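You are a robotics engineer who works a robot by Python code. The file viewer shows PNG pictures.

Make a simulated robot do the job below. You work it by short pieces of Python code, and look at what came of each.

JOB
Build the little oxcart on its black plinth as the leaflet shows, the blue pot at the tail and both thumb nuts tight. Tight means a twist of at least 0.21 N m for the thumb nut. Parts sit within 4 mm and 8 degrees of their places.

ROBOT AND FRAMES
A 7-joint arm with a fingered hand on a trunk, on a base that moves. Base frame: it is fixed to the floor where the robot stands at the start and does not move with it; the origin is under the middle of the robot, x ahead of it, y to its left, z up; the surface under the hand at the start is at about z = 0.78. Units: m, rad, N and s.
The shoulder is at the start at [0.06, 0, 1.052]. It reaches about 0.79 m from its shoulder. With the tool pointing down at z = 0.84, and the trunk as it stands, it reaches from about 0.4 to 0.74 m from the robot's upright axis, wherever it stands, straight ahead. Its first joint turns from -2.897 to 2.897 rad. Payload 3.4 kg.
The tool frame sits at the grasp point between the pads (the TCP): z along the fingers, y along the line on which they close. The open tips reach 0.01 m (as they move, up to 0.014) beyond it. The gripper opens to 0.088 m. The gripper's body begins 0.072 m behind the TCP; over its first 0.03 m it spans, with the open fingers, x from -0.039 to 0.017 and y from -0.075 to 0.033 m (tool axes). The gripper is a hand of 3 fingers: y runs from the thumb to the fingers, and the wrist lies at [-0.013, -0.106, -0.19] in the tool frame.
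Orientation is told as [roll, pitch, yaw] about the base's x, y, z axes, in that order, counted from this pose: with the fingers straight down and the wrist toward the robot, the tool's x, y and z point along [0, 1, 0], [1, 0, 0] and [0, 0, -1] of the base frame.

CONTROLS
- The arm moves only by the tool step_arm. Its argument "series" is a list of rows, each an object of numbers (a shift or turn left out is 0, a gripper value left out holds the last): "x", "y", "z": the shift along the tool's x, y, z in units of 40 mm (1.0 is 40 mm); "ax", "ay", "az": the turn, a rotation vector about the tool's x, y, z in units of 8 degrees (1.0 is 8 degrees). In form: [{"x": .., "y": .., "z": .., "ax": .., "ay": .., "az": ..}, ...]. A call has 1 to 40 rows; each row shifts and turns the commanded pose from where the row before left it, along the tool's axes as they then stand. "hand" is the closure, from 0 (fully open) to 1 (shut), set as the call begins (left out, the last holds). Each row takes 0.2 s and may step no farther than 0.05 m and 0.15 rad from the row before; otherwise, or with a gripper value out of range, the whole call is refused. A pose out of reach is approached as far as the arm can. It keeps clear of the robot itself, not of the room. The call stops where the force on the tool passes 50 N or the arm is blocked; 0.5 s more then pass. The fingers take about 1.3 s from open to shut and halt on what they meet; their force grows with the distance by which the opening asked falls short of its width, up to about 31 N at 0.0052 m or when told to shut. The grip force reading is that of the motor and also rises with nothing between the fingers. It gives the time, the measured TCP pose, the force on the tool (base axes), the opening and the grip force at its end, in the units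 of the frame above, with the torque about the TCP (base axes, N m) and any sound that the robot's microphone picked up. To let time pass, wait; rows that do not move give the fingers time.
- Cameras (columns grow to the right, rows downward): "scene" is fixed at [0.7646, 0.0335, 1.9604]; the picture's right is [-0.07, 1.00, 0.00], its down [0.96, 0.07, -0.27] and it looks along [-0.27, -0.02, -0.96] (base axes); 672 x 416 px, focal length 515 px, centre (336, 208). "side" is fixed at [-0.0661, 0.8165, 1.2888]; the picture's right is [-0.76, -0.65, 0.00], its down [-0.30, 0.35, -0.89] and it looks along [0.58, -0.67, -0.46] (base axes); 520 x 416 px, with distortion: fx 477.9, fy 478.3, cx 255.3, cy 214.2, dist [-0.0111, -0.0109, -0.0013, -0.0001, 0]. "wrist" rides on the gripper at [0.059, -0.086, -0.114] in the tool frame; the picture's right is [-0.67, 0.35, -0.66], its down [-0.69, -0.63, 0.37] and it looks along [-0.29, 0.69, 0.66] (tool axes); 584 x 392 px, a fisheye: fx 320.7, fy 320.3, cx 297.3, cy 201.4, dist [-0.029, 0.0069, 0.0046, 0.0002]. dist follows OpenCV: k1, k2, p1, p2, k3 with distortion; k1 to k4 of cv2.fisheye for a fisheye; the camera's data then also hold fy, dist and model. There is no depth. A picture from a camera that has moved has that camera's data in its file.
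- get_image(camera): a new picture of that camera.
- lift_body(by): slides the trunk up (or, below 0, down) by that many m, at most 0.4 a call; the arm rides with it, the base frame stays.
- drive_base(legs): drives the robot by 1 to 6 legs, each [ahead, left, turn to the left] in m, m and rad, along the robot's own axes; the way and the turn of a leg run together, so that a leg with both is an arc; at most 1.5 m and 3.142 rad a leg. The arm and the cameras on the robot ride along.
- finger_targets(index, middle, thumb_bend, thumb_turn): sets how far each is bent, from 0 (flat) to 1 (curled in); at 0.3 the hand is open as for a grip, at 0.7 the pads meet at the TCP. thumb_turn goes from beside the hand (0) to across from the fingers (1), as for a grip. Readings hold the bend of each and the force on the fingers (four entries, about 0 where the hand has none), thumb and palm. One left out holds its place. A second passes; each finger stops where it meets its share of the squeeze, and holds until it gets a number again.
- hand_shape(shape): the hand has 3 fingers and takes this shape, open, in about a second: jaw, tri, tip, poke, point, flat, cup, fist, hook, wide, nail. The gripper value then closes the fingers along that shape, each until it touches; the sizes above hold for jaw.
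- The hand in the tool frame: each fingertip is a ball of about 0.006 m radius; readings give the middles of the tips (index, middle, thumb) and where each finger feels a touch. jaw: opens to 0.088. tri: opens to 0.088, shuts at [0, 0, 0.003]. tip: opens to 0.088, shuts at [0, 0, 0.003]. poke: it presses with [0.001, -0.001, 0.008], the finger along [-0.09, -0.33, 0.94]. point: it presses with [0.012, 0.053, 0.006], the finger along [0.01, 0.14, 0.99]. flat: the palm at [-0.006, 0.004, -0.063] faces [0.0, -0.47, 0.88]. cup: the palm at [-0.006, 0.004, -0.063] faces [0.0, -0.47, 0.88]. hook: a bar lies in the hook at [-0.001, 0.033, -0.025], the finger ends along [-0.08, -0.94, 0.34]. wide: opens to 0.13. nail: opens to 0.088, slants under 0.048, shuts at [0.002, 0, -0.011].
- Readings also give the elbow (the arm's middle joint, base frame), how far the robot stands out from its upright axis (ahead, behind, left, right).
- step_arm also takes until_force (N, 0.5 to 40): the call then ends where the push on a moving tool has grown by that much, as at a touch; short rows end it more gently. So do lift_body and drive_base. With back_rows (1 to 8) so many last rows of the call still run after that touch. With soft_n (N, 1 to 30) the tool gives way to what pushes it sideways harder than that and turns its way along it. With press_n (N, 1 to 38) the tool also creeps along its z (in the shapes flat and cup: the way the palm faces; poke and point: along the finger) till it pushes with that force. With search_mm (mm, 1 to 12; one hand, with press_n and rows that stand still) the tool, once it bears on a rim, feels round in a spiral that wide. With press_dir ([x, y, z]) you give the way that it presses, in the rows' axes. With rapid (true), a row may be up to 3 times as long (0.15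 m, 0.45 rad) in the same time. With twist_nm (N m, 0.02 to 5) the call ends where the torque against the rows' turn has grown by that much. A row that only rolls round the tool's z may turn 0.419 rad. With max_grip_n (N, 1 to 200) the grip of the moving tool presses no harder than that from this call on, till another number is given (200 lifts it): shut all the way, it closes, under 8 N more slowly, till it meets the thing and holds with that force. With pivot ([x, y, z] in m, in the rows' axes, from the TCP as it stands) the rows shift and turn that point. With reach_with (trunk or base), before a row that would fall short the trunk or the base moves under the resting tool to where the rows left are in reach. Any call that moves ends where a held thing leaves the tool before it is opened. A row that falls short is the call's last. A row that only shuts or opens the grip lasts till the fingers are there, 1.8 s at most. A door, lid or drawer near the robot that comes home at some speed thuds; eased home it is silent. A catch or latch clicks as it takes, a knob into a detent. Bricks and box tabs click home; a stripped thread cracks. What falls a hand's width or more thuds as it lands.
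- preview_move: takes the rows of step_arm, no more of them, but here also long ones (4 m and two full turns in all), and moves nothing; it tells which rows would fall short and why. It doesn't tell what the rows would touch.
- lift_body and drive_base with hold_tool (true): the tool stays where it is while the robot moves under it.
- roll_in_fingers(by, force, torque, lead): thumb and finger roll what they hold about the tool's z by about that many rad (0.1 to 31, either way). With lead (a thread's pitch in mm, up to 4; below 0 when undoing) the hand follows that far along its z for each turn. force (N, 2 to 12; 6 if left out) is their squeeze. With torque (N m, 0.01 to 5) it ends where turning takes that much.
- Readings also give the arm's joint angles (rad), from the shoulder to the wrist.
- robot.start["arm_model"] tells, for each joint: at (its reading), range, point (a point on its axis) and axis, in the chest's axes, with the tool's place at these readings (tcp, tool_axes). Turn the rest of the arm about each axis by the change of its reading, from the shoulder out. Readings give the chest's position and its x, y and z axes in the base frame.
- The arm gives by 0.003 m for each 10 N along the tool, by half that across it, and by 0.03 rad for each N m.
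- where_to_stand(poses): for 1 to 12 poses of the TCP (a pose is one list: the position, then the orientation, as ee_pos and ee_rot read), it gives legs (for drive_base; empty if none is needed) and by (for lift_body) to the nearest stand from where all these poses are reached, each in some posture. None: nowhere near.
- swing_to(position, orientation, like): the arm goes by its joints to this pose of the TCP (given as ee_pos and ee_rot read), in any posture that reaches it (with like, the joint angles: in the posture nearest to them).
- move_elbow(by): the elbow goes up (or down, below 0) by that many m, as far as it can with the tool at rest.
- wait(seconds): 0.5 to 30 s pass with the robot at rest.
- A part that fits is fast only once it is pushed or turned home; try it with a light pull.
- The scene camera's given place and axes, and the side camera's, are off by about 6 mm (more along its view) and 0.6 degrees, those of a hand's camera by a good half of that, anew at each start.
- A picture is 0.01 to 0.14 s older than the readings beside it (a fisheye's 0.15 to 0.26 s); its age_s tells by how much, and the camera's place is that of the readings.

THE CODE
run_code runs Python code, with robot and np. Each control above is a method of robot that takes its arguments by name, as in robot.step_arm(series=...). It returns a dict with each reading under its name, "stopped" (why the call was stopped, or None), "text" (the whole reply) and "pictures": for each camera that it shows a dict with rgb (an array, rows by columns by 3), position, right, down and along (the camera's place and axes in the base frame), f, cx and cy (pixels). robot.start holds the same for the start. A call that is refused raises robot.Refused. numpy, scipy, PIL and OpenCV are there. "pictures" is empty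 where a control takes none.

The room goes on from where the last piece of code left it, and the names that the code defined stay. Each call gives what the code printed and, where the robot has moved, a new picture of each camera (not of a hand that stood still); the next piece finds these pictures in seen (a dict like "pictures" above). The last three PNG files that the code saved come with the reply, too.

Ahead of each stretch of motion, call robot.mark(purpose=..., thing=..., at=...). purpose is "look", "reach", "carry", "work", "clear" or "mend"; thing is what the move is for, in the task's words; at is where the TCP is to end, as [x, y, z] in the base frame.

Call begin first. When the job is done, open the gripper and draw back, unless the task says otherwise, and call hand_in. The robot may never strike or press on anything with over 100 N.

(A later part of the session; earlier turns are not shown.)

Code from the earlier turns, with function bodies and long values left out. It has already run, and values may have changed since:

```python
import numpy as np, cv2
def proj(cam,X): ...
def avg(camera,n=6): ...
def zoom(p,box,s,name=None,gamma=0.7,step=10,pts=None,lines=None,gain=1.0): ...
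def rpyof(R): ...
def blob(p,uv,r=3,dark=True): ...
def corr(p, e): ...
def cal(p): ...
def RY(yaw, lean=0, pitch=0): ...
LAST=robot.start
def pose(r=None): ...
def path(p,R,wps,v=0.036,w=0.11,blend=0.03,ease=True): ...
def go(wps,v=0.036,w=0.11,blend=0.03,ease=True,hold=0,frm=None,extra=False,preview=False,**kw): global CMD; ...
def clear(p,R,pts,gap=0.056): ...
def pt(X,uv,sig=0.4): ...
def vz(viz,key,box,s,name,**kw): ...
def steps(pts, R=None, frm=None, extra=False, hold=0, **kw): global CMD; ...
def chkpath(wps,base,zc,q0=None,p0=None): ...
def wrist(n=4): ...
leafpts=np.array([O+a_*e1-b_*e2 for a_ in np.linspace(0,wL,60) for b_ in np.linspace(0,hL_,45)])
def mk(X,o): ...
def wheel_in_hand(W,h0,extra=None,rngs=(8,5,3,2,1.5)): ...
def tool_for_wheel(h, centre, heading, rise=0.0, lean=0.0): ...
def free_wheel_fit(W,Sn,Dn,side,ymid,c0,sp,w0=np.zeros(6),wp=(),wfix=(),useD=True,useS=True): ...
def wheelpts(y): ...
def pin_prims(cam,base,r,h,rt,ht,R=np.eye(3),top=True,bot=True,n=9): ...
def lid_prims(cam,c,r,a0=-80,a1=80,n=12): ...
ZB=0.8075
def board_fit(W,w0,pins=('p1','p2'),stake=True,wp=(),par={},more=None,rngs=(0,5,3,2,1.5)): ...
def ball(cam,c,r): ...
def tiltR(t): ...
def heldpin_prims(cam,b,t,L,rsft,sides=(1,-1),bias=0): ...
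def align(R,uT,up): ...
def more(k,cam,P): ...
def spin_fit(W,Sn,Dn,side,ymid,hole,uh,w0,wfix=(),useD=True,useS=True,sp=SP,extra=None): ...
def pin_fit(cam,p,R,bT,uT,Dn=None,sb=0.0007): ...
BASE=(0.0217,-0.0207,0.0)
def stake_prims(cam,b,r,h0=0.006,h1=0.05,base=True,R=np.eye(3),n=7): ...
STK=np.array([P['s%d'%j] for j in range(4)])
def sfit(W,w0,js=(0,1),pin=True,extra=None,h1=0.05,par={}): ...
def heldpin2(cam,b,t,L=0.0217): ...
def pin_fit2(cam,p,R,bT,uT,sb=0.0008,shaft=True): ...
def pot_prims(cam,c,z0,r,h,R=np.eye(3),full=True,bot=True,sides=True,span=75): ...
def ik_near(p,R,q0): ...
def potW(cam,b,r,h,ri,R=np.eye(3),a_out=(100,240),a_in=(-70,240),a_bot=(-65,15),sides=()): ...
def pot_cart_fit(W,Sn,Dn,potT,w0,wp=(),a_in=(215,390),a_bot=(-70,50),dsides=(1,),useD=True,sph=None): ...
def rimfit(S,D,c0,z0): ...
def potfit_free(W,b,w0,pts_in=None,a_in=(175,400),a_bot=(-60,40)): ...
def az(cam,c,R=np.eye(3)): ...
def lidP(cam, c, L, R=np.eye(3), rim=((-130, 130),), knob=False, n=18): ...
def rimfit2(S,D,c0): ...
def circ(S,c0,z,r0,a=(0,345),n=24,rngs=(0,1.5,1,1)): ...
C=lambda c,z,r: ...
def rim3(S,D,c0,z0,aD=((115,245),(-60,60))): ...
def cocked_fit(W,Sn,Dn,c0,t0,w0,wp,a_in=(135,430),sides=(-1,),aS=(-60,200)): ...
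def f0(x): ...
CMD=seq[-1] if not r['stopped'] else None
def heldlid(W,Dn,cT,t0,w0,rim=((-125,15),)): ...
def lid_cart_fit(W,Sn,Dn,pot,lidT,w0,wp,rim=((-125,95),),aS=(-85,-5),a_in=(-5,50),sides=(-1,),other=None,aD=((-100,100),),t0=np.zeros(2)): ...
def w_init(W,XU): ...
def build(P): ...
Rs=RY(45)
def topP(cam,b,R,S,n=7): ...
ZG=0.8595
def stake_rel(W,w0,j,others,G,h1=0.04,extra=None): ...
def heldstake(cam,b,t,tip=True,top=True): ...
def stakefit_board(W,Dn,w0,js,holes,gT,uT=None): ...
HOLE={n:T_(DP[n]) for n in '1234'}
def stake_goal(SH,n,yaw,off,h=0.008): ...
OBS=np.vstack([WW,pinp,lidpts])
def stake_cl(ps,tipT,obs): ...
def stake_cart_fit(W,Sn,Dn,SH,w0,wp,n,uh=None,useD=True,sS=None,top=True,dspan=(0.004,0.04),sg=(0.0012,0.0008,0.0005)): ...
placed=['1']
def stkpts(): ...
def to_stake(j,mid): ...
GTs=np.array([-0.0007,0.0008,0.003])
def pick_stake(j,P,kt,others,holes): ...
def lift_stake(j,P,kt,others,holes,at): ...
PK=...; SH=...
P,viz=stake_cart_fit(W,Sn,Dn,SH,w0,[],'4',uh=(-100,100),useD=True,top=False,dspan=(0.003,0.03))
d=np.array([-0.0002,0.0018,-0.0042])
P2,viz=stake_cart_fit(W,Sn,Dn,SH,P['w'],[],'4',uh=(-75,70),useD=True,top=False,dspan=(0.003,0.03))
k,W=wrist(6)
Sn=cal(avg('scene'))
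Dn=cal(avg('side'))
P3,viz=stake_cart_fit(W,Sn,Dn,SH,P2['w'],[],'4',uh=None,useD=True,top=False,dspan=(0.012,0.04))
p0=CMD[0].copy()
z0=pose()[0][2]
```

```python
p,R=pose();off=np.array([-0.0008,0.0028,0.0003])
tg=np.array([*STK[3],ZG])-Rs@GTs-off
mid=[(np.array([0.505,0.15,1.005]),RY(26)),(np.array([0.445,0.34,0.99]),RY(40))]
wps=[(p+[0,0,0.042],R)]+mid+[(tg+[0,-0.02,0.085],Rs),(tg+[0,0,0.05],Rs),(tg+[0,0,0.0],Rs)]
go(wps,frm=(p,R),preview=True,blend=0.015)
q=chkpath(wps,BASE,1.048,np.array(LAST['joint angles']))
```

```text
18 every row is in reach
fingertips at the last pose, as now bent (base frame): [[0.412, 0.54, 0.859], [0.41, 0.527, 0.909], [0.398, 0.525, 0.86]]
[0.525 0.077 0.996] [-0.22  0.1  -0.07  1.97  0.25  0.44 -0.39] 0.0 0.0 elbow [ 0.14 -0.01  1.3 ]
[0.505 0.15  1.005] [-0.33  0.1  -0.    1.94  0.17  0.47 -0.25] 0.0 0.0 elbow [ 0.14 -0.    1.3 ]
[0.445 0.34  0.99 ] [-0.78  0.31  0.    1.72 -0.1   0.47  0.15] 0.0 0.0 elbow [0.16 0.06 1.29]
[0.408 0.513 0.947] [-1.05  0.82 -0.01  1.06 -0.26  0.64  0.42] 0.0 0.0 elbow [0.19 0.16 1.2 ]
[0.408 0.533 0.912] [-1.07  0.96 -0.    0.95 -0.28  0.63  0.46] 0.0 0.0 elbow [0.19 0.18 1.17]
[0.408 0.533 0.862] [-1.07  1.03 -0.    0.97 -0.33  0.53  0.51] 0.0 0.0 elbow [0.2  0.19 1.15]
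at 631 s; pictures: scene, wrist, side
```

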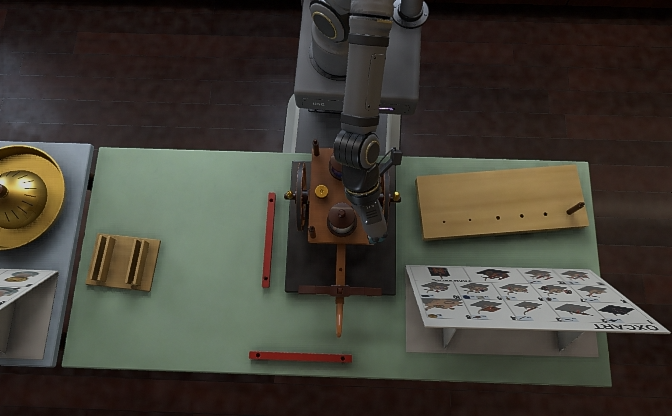

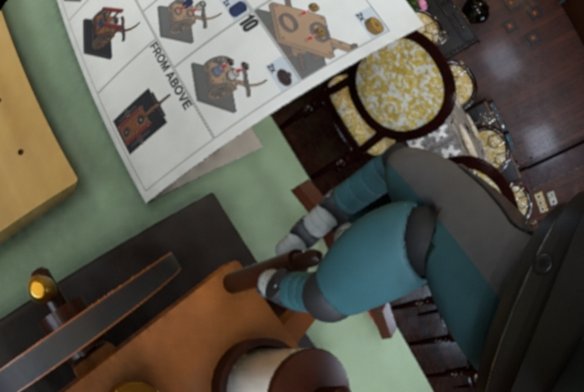

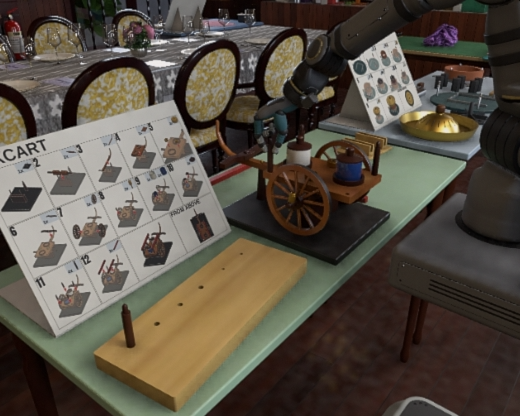

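```python
placed.append('4')
to_stake(3,mid)
k,W=wrist(6);print(k)
c=corr(W,PK['w'])
zoom(W,(0,0,584,392),2,'a.png',pts=proj(c,np.array([[*STK[i],ZB] for i in range(4)])))
```

```text
t 632.7 stop None pos [0.5247, 0.0768, 0.9536] rpy [-1.09 -0.23 19.82] F [0.6, -0.3, 0.3] T [0.01, 0.0, 0.02] gap 0.0269 grip 0.0 q [-0.94  0.26 -0.87  2.03  0.83  0.4  -0.88]
[np.float64(10.9), np.float64(16.7), np.float64(38.9), np.float64(63.2), np.float64(78.4), np.float64(101.5), np.float64(129.1), np.float64(151.9), np.float64(158.3), np.float64(163.5), np.float64(164.3), np.float64(135.4), np.float64(105.0), np.float64(78.2), np.float64(57.0), np.float64(30.2), np.float64(12.5), np.float64(11.6)]
t 636.9 stop None pos [0.4069, 0.5335, 0.8765] rpy [ 0.17  0.11 44.92] F [-0.7, 0.5, 0.1] T [-0.01, 0.02, 0.03] gap 0.027 grip 0.1 q [-1.4   1.1  -0.69  0.99  0.64  0.59  0.01]
  rows 20 err mm [-1.5  0.4  2.3] deg [ 0.04  0.2  -0.08]
W135
at 637 s; pictures: scene, wrist, side, a.png
```

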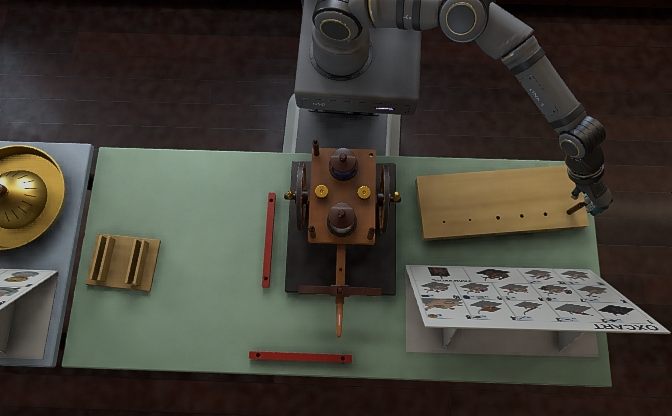

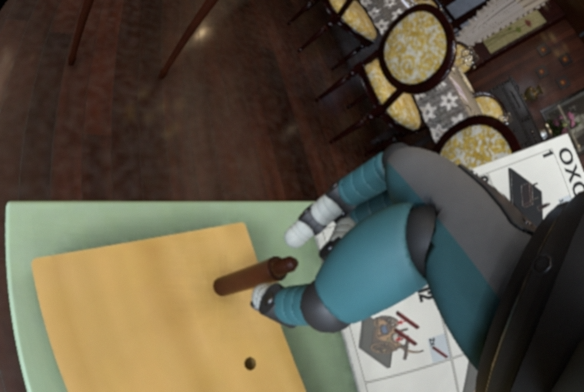

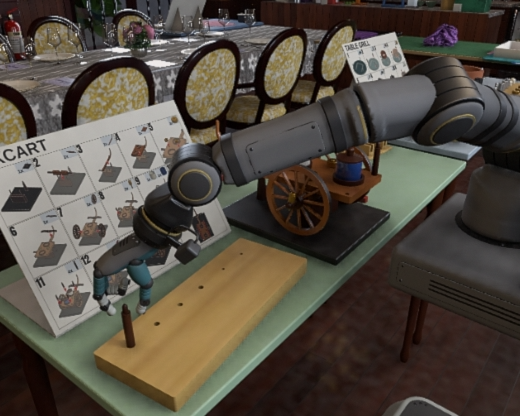

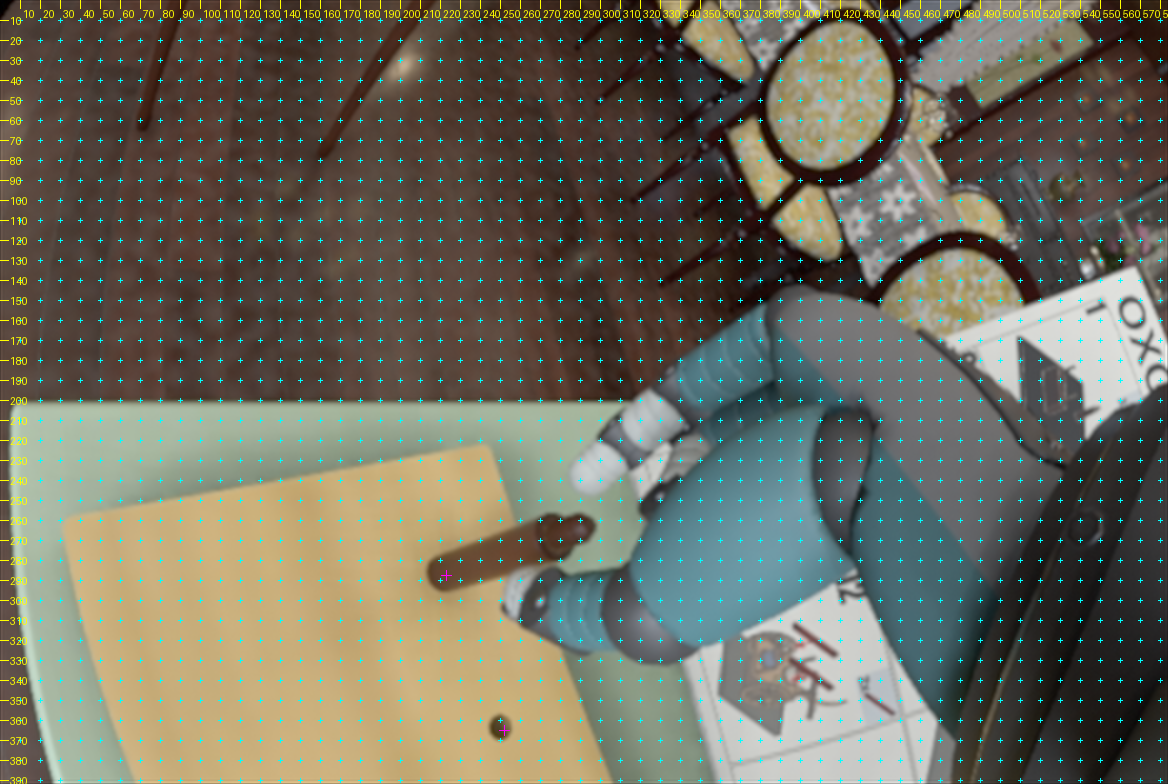

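```python
H2=np.array([*STK[2],ZB]);u2=blob(W,(250,363),10);print(u2,LAST['elbow'])
w0=w_init(W,[(H2,np.array(u2)),(np.array([*STK[3],ZB]),np.array([223,286]))])
P,viz,kt=stake_rel(W,w0,3,[],GTs,extra=lambda cam,P:[pt(H2,u2,0.4)])
vz(viz,'W',(170,200,330,392),4,'a.png')
```

```text
(np.float64(249.29), np.float64(363.5)) [0.1461, 0.2153, 1.1412]
W [0.06, 0.04, -0.1, [0.2, -0.0]]
  w [ 0.0008 -0.0036 -0.001   0.0009 -0.0002 -0.0011] +- [0.0005 0.0006 0.0011 0.0019 0.002  0.0019]
  d [ 0.0001 -0.    ] +- [0.0002 0.0003]
  t [-0.0011  0.0436] +- [0.3303 0.4922]
tcp [0.4062 0.5372 0.8768] [ 0.1268  0.0991 45.1486] vs cmd [-2.2  4.1  2.6] vs read [-0.7  3.7  0.3]
stake in tool [-0.0033  0.0006  0.0173] to go [-2.5557 -0.1853 14.2891]
at 637 s; pictures: a.png
```

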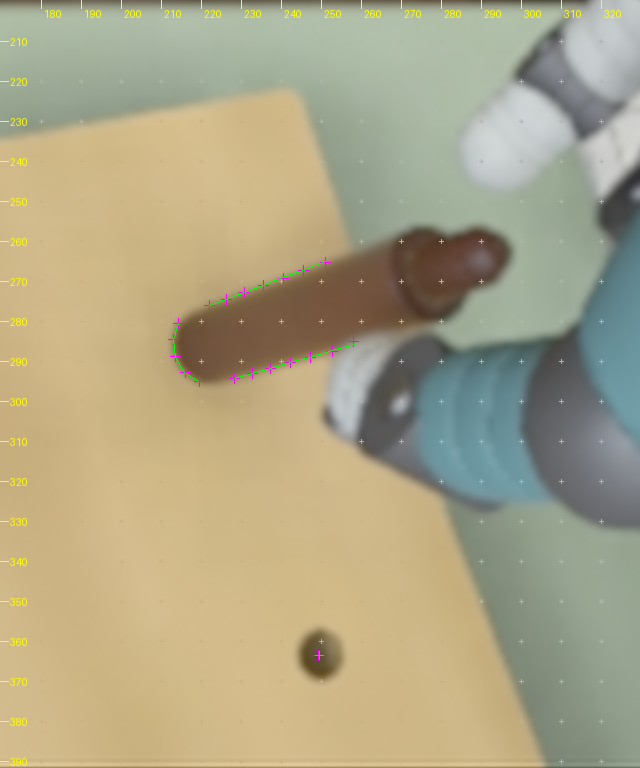

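```python
kt2=kt-[0,0,0.0008]
P,kt,ok=pick_stake(3,P,kt2,[],[H2]);print(ok)
```

```text
t 638.0 stop None pos [0.409, 0.5326, 0.8625] rpy [ 0.17 -0.06 45.15] F [0.2, -0.2, -0.1] T [-0.02, 0.0, 0.01] gap 0.027 grip 0.1 q [-1.39  1.12 -0.68  1.    0.65  0.56  0.  ]
  err mm [-1.1  1.4  1.8] ff [0.0, 0.1, 0.0, 0.1, 0.0, 0.1] meanF [-0.3, -0.04, -0.42]
W [0.07, -0.02, -0.13, [0.1, -0.1]]
  w [-0.0012 -0.0029 -0.0009  0.0009 -0.0006 -0.0013] +- [0.0005 0.0006 0.0011 0.0019 0.002  0.0019]
  d [0.0001 0.0001] +- [0.0002 0.0003]
  t [0.0183 0.0111] +- [0.3156 0.4902]
tcp [0.4081 0.5355 0.8631] [ 0.089   0.027  45.1744] vs cmd [-2.   4.3  2.4] vs read [-0.9  2.9  0.6]
stake in tool [-0.0005  0.0005  0.0036] to go [ 0.1877 -0.269   0.6208]
True
at 638 s; pictures: scene, wrist, side, a.png
```

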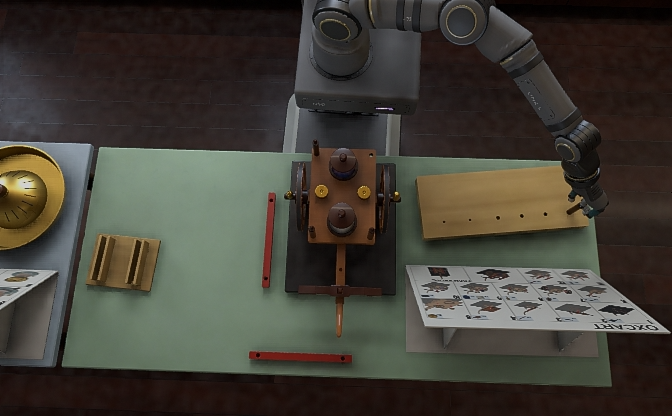

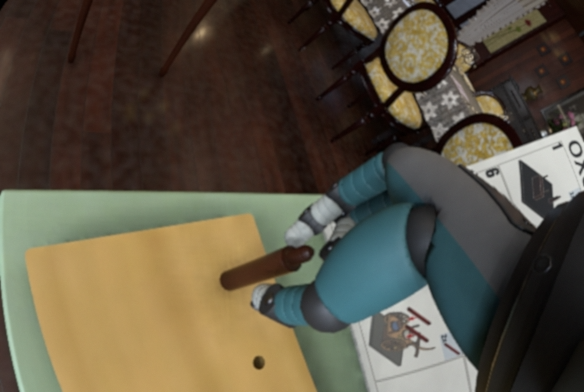

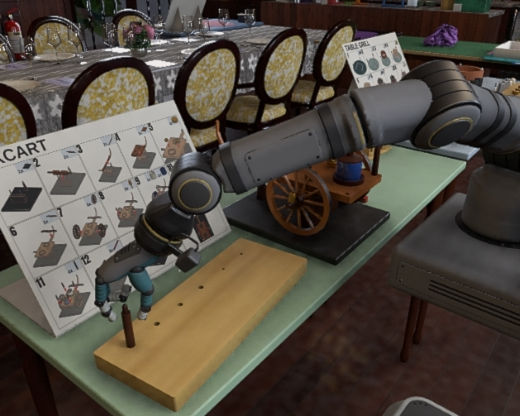

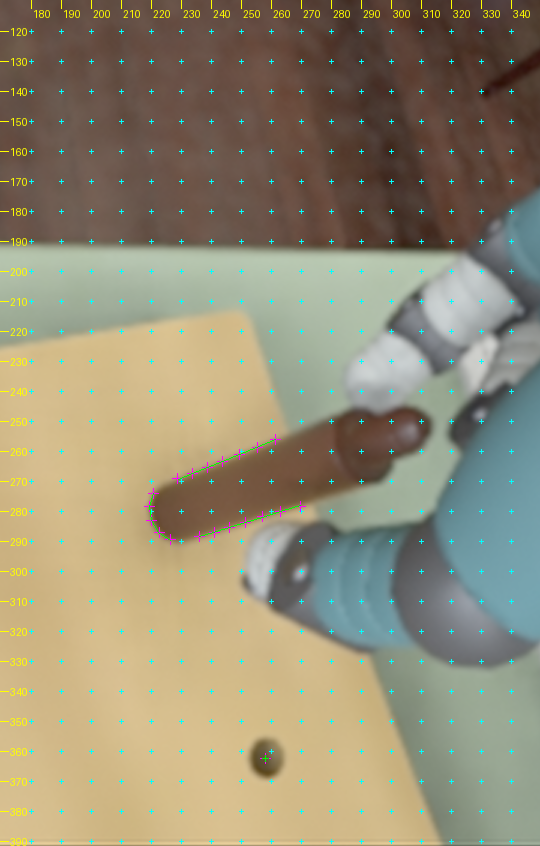

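```python
PK=P
SH=lift_stake(3,P,kt,[],[H2],HOLE['2']+[0,0,0.055])
```

```text
t 639.9 stop None pos [0.4086, 0.5328, 0.8622] rpy [ 0.06 -0.06 45.15] F [0.2, 0.3, 0.2] T [0.03, -0.03, 0.04] gap 0.0104 grip 8.0 q [-1.39  1.12 -0.68  1.    0.65  0.56  0.  ]
[[0.0012, 0.0088, 0.002], [-0.0067, -0.003, -0.0459], [-0.0006, -0.0122, 0.0024]] [[0.0004, 0.0045, 0.0026], None, [0.0, -0.0068, 0.0025]] [7.4, 0.0, 0.0, 0.0, 7.2, 0.0]
t 641.6 stop None pos [0.4092, 0.5332, 0.8971] rpy [ 0.17  0.06 45.03] F [0.4, 0.0, 0.4] T [0.02, 0.01, 0.02] gap 0.0105 grip 7.8 q [-1.41  1.08 -0.74  0.99  0.67  0.64 -0.  ]
  err mm [-0.9  2.   1.4] ff [7.2, 0.0, 0.0, 0.0, 7.2, 0.0] meanF [-0.1, 0.12, -0.02]
W137 [[0.0012, 0.0088, 0.002], [-0.0068, -0.0016, -0.0486], [-0.0006, -0.0122, 0.0024]] [[-0.0001, 0.0051, 0.003], None, [0.0007, -0.0074, 0.0016]]
W [-0.03, -0.01, -0.14, 0.01, 0.09, 0.1, 0.13, [-0.1, -0.3], [0.2, 0.0]]
D [0.04, 0.09]
  w [-0.0001 -0.0032 -0.0009  0.0015  0.     -0.0009] +- [0.0005 0.0006 0.001  0.0019 0.0019 0.0019]
  g [-0.0009 -0.0004  0.0028] +- [0.0003 0.0004 0.0005]
  t [-0.0926  0.5949] +- [0.1989 0.3714]
  db [-0.0002 -0.0004  0.    ] +- [0.0004 0.0003 0.0004]
base in tool [-0.0008 -0.0008  0.0548] axis [-0.0022  0.0088 -1.    ] off [-2.3355  3.9141  2.5728]
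at 642 s; pictures: scene, wrist, side, b.png, c.png
```

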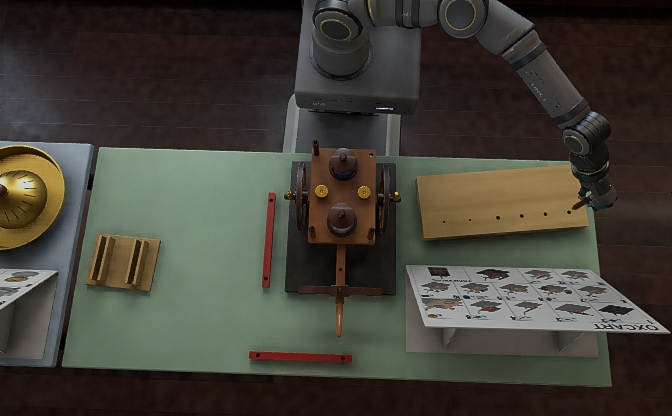

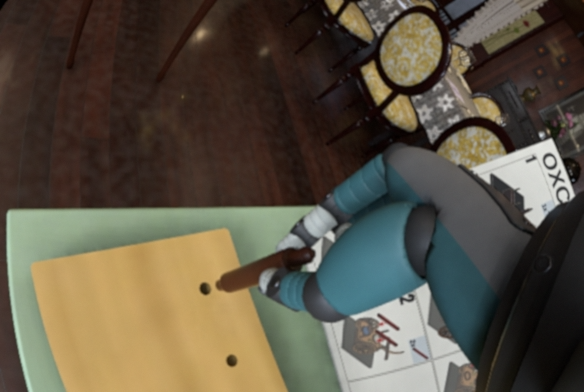

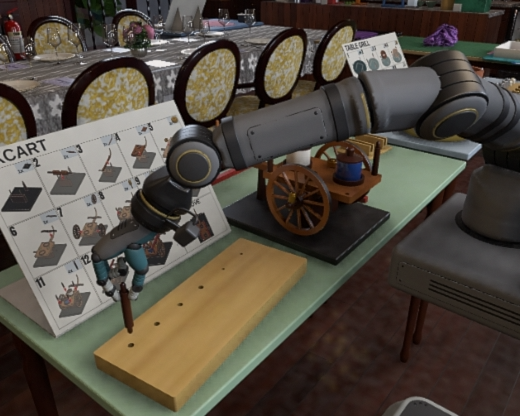

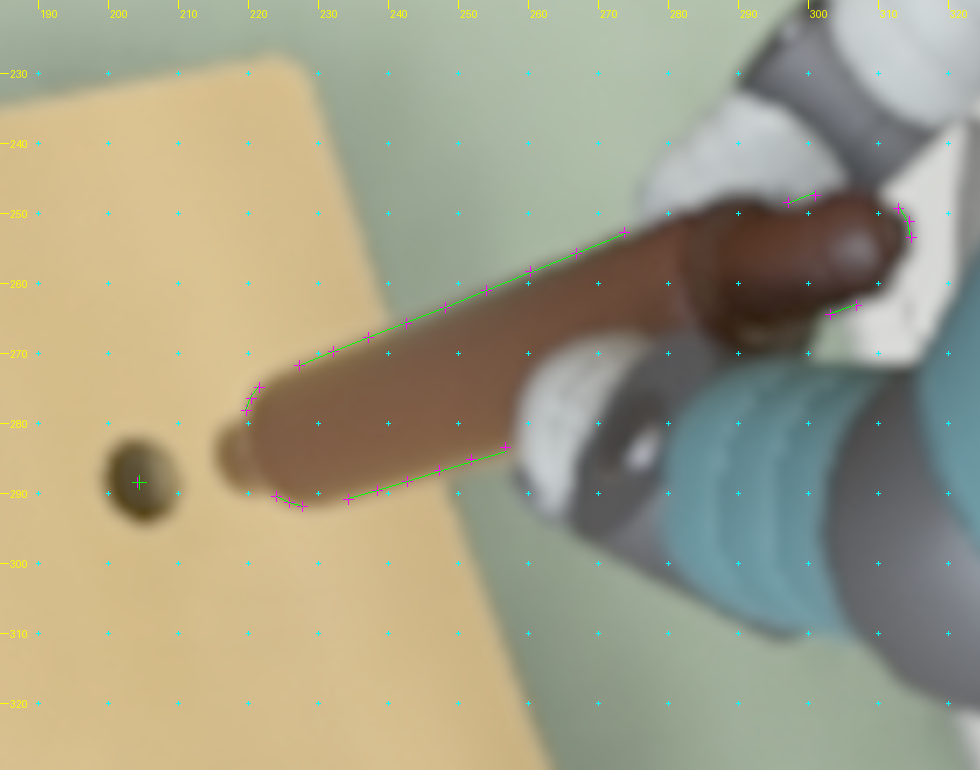

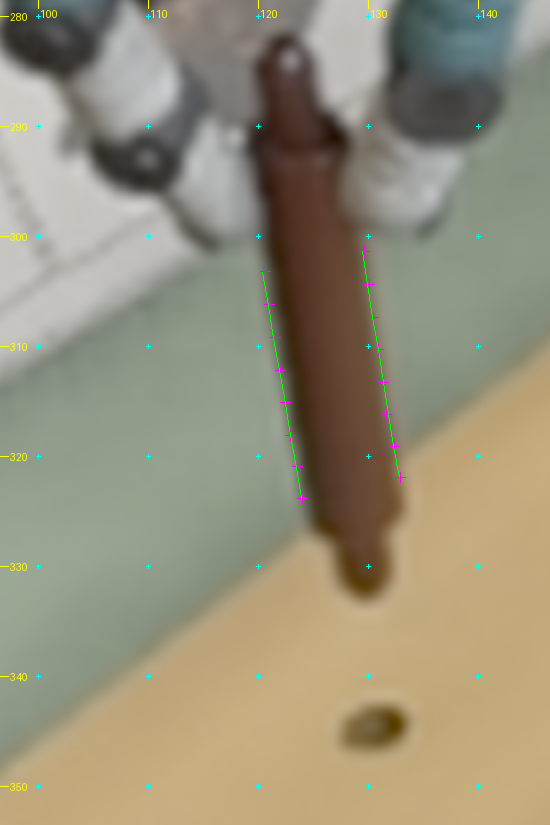

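```python
hv,Rn,tipT=stake_goal(SH,'2',80,np.array([0.0,0.0018,0.0005]),h=0.009)
print(hv,np.degrees(rpyof(Rn)))
p,R=CMD
wps=[(np.array([0.406,0.515,0.95]),Rs),(np.array([0.375,0.34,1.01]),RY(60)),(np.array([0.345,0.15,1.03]),RY(75)),(hv+[0,0,0.04],Rn),(hv,Rn)]
ps=path(p,R,wps,0.033,0.11,0.03,True)
obs=np.vstack([OBS,stkpts(),leafpts])
c1=[float(clear(a,b,obs,0.014)[0]) for a,b in ps];c2=stake_cl(ps,tipT,obs);print(c1);print(c2)
q=chkpath(wps+[(hv-[0,0,0.021],Rn)],BASE,1.048,np.array(LAST['joint angles']))
go(wps+[(hv-[0,0,0.021],Rn)],v=0.033,preview=True);
```

```text
[0.3386 0.0674 0.9784] [-0.1264 -0.507  80.0006]
[149.8, 163.6, 179.4, 190.9, 201.8, 212.7, 223.7, 232.2, 208.2, 181.6, 156.1, 133.2, 114.2, 101.0, 92.4, 83.2, 61.0, 41.0, 32.1]
[136, 149, 165, 176, 187, 197, 208, 219, 200, 174, 149, 121, 94, 69, 49, 39, 38, 33, 30]
[0.406 0.515 0.95 ] [-1.1   0.82 -0.08  1.05 -0.18  0.65  0.38] 0.0 0.0 elbow [0.18 0.17 1.2 ]
[0.375 0.34  1.01 ] [-0.81  0.13 -0.    1.88  0.29  0.51 -0.45] 0.0 0.0 elbow [0.13 0.03 1.3 ]
[0.345 0.15  1.03 ] [-0.31 -0.3  -0.04  2.26  0.68  0.94 -1.39] 0.0 0.0 elbow [ 0.04 -0.04  1.31]
[0.339 0.067 1.018] [ 0.05 -0.31 -0.02  2.31  0.71  1.17 -1.77] 0.0 0.0 elbow [ 0.04 -0.02  1.31]
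[0.339 0.067 0.978] [ 0.07 -0.24 -0.    2.39  0.77  1.06 -1.89] 0.0 0.0 elbow [ 0.05 -0.02  1.31]
[0.339 0.067 0.957] [ 0.08 -0.19 -0.    2.42  0.8   1.   -1.95] 0.0 0.0 elbow [ 0.07 -0.02  1.31]
19 every row is in reach
fingertips at the last pose, as now bent (base frame): [[0.338, 0.077, 0.955], [0.344, 0.065, 1.007], [0.336, 0.057, 0.956]]
at 642 s; pictures: scene, wrist, side
```

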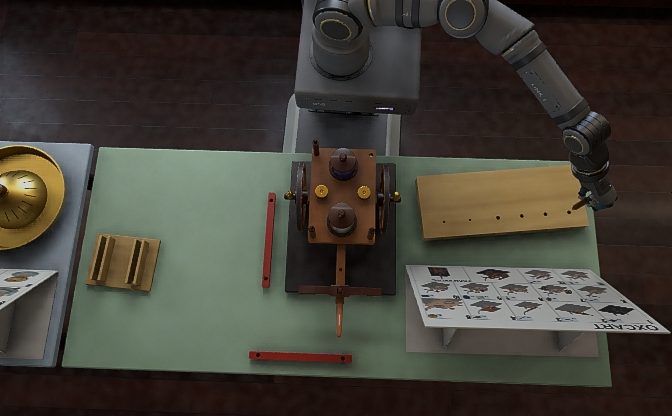

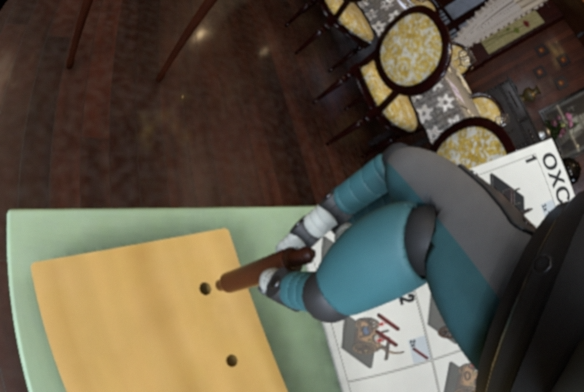

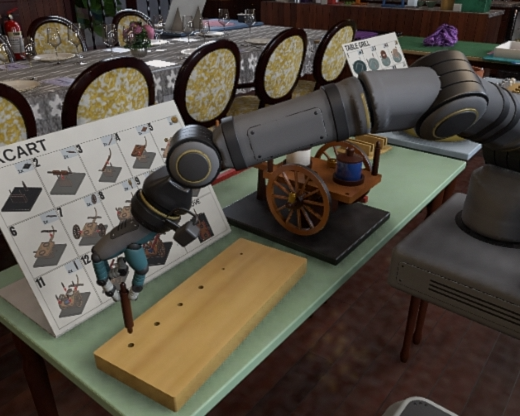

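```python
go(wps,v=0.033,hold=2)
k,W=wrist(6);print(k,LAST['fingertips'],LAST.get('touch'),LAST['elbow']);Sn=cal(avg('scene'));Dn=cal(avg('side'))
c=corr(W,SH['w'])
zoom(W,(0,0,584,392),2,'a.png',pts=proj(c,np.array([HOLE[n] for n in '1234'])))
```

```text
t 645.9 stop None pos [0.3386, 0.0685, 0.9799] rpy [-0.17 -0.8  79.87] F [0.2, 1.2, -0.3] T [-0.02, 0.02, 0.01] gap 0.0105 grip 8.5 q [-1.24 -0.65 -1.11  2.38  0.06  0.84 -1.28]
  rows 21 err mm [0.  1.1 1.5] deg [ 0.28 -0.1  -0.13]
W138 [[0.0012, 0.0088, 0.002], [-0.0068, -0.0016, -0.0486], [-0.0006, -0.0122, 0.0024]] [[-0.0001, 0.0046, 0.0033], None, [0.0004, -0.0075, 0.002]] [0.0626, -0.1658, 1.2666]
at 646 s; pictures: scene, wrist, side, a.png
```

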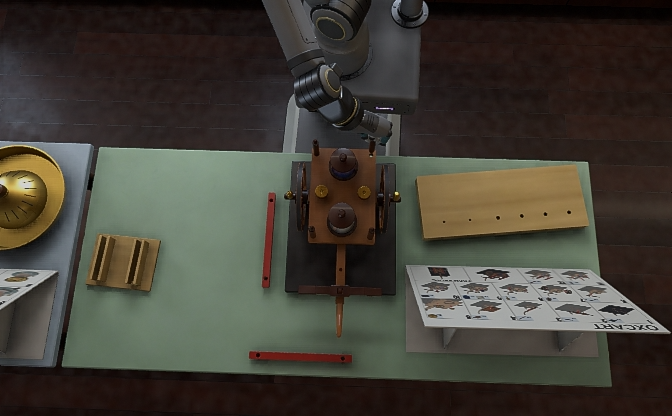

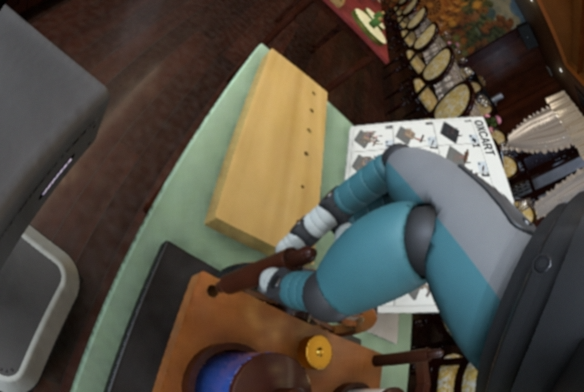

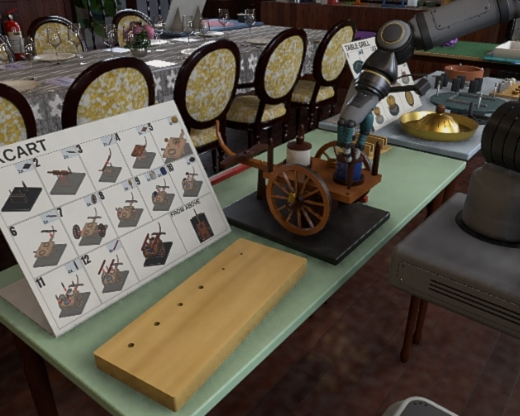

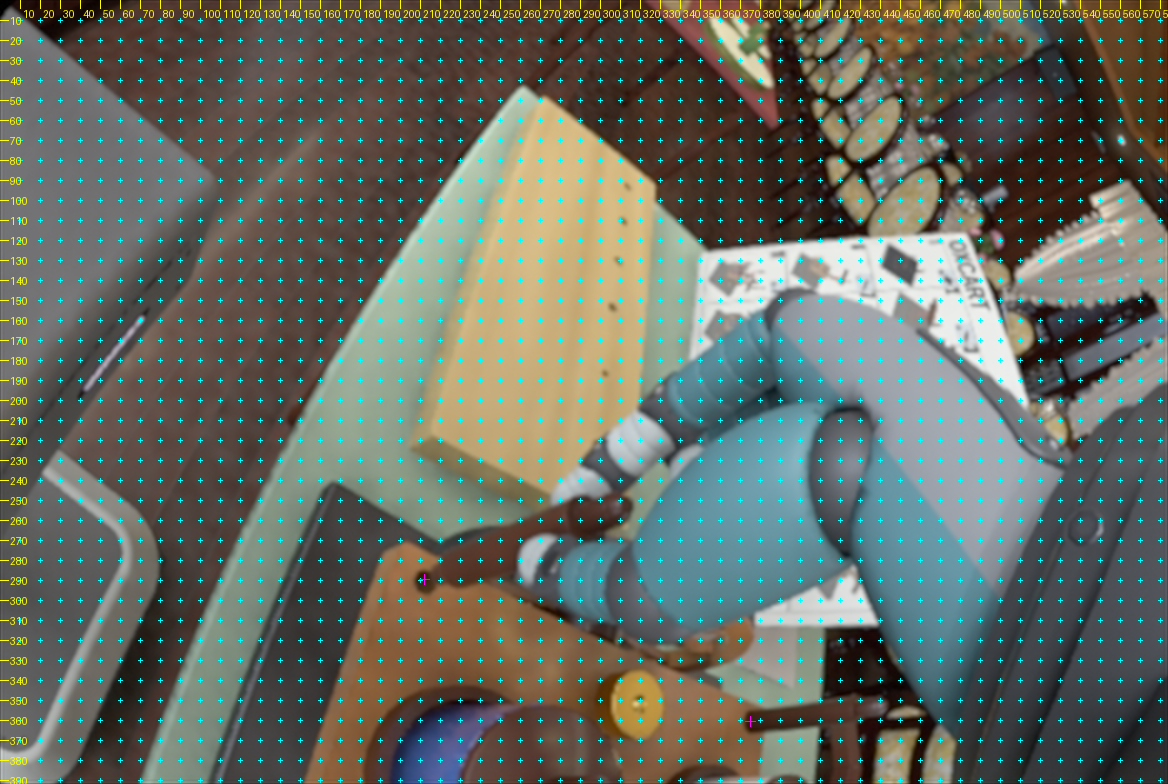

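```python
w0=w_init(W,[(HOLE['2'],np.array([212.7,290.7])),(HOLE['4'],np.array([376,360.5]))])
P,viz=stake_cart_fit(W,Sn,Dn,SH,w0,[],'2',uh=(-110,110),useD=False,top=False,sS=(0.002,0.012))
vz(viz,'W',(185,230,325,320),8,'a.png')
u,v=proj(Sn,P['b'])[0].astype(int);vz(viz,'S',(u-20,v-25,u+20,v+15),22,'b.png')
u,v=proj(Dn,P['p'])[0].astype(int);zoom(Dn,(u-25,v-5,u+25,v+55),15,'c.png',gamma=0.6,pts=proj(Dn,np.array([P['b'],P['tip'],P['h'],P['p']])))
```

```text
W [0.16, -0.17, 0.06, -0.06, 0.03, -1.54, -0.16, 0.4, -0.47, 0.04, -0.4]
S [-0.09, -0.03, 0.0, -0.09, 0.18, -0.25, 0.15, -0.84, -0.54, -0.78, -0.33, -0.12]
D [0.27, -0.42, -0.34, -0.21, -0.45, 0.1, -0.07, 0.05]
  c [-0.0066  0.0077 -0.1543] +- [0.0002 0.0001 0.0783]
  g [-0.0009 -0.0009  0.0026] +- [0.0004 0.0006 0.0005]
  t [-0.5181 -0.1577] +- [0.6298 0.6008]
  db [0. 0. 0.] +- [0.0004 0.0004 0.0004]
  dh [-0.0002 -0.0001] +- [0.0003 0.0003]
  w [-0.0006 -0.0045 -0.0011 -0.0012 -0.0009 -0.0013] +- [0.0007 0.0006 0.0007 0.0022 0.0025 0.0022]
tcp [0.3363 0.0697 0.9822] [-0.21 -0.61 79.9 ] vs cmd [-2.2  2.3  3.8] vs read [-2.3  1.2  2.3]
tip [0.3373 0.0682 0.9166] hole [0.3393 0.0685 0.904 ] to go [  2.0246   0.2967 -12.578 ] tilt [-0.5181 -0.1577]
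at 646 s; pictures: a.png, b.png, c.png
```

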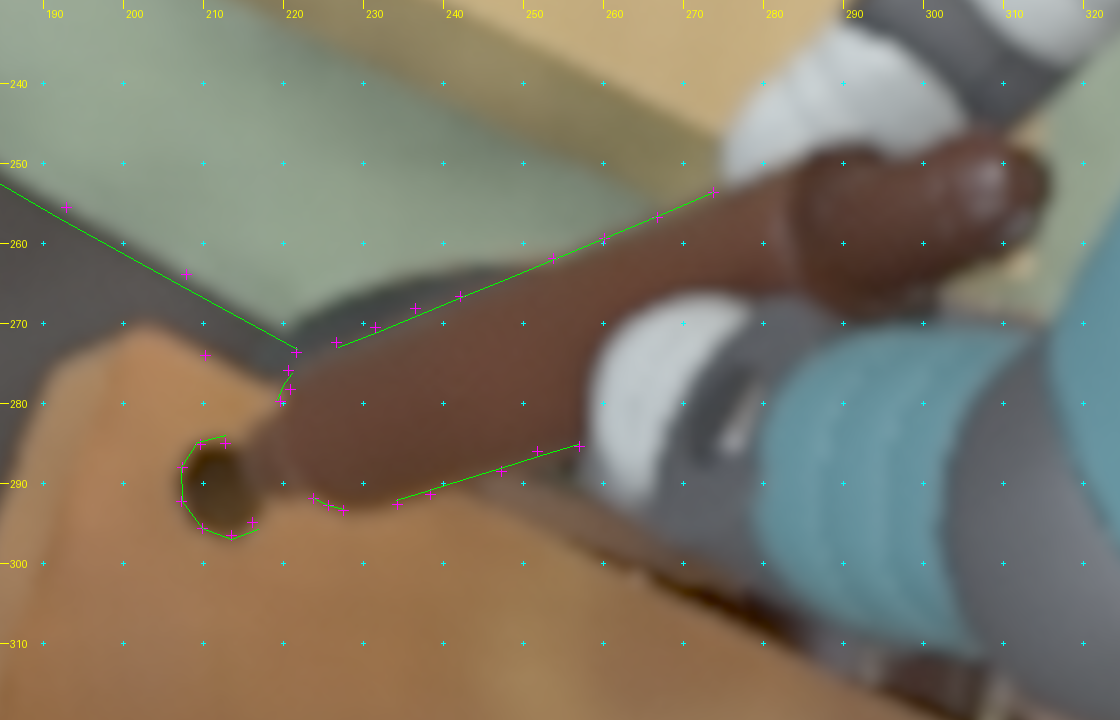

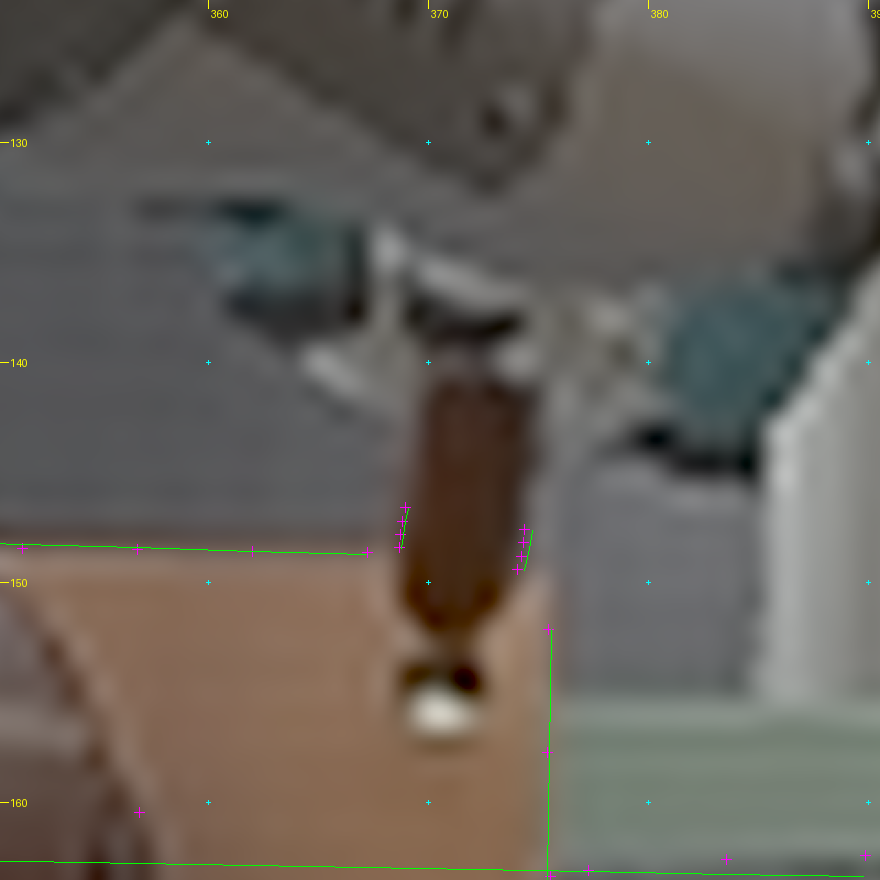

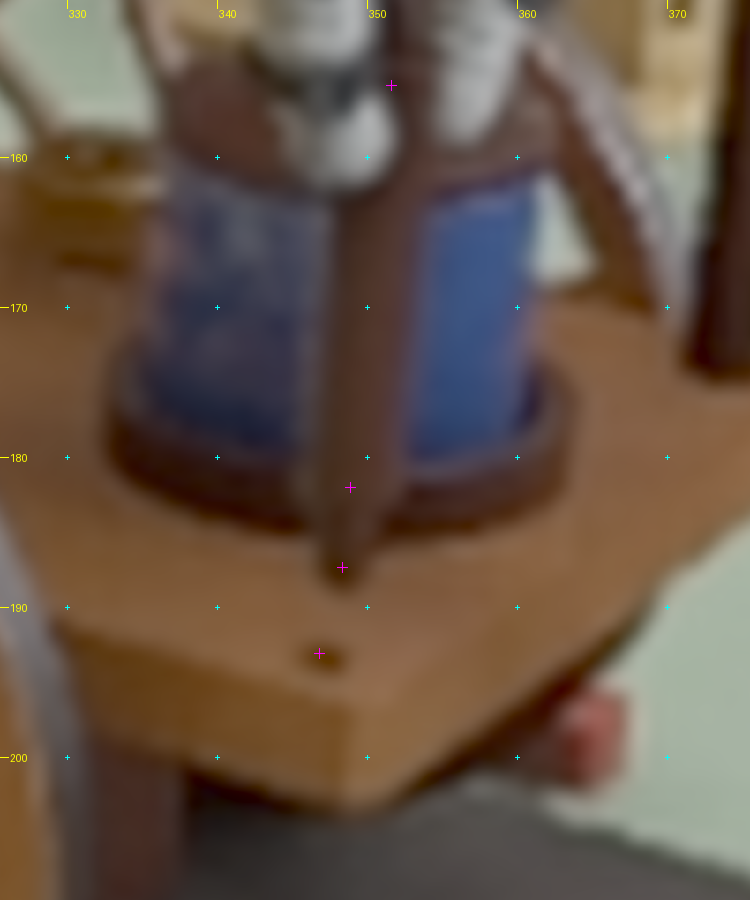

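```python
p0=CMD[0].copy();d=np.array([0.0018,0.0004,-0.0095])
steps([p0+d*[0.7,0.7,0.45],p0+d],hold=2,until_force=3.0)
k,W=wrist(6);print(k);Sn=cal(avg('scene'));Dn=cal(avg('side'))
P2,viz=stake_cart_fit(W,Sn,Dn,SH,P['w'],[],'2',uh=(-75,70),useD=True,top=False,sS=(0.006,0.02),dspan=(0.014,0.036))
vz(viz,'W',(185,230,325,320),8,'a.png')
u,v=proj(Sn,P2['b'])[0].astype(int);vz(viz,'S',(u-15,v-20,u+15,v+12),22,'b.png')
u,v=proj(Dn,P2['p'])[0].astype(int);vz(viz,'D',(u-20,v+5,u+15,v+45),18,'c.png')
```

```text
t 646.8 stop None pos [0.3398, 0.0691, 0.9699] rpy [-0.11 -0.69 79.93] F [0.5, -0.2, -0.7] T [0.0, -0.02, 0.02] gap 0.0105 grip 7.8 q [-1.26 -0.64 -1.15  2.4   0.06  0.81 -1.3 ]
  err mm [-0.6  1.3  1. ] ff [7.1, 0.0, 0.1, 0.0, 7.2, 0.0] meanF [0.17, -0.11, 0.18]
W139
W [-0.55, -0.11, 0.32, 0.01, 0.13, -0.02, 0.37, -0.68, 0.46, -0.25, 0.1, -0.04]
S [-0.15, -0.01, 0.01, -0.1, 0.17, -0.29, 0.18, -0.82, -0.52, -0.8, -0.03, 0.0]
D [0.29, -0.41, -0.29, -0.18, -0.4, 0.08, -0.04, 0.04, -0.44, 0.52]
  c [-0.0067  0.0078 -0.1613] +- [0.0002 0.0001 0.0787]
  g [-0.0009 -0.0009  0.0027] +- [0.0003 0.0005 0.0005]
  t [-0.2632 -0.3214] +- [0.5883 0.56  ]
  db [-0. -0. -0.] +- [0.0003 0.0004 0.0004]
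  dh [-0.0001  0.0002] +- [0.0003 0.0003]
  w [ 0.0001 -0.0032 -0.0015 -0.0006  0.0007 -0.0003] +- [0.0007 0.0006 0.0006 0.0022 0.0024 0.0021]
tcp [0.3381 0.0694 0.9732] [-0.18 -0.74 79.84] vs cmd [-2.3  1.6  4.3] vs read [-1.7  0.3  3.3]
tip [0.3392 0.0681 0.9075] hole [0.3394 0.0688 0.904 ] to go [ 0.1916  0.6809 -3.5031] tilt [-0.2632 -0.3214]
at 647 s; pictures: scene, wrist, side, a.png, b.png, c.png
```

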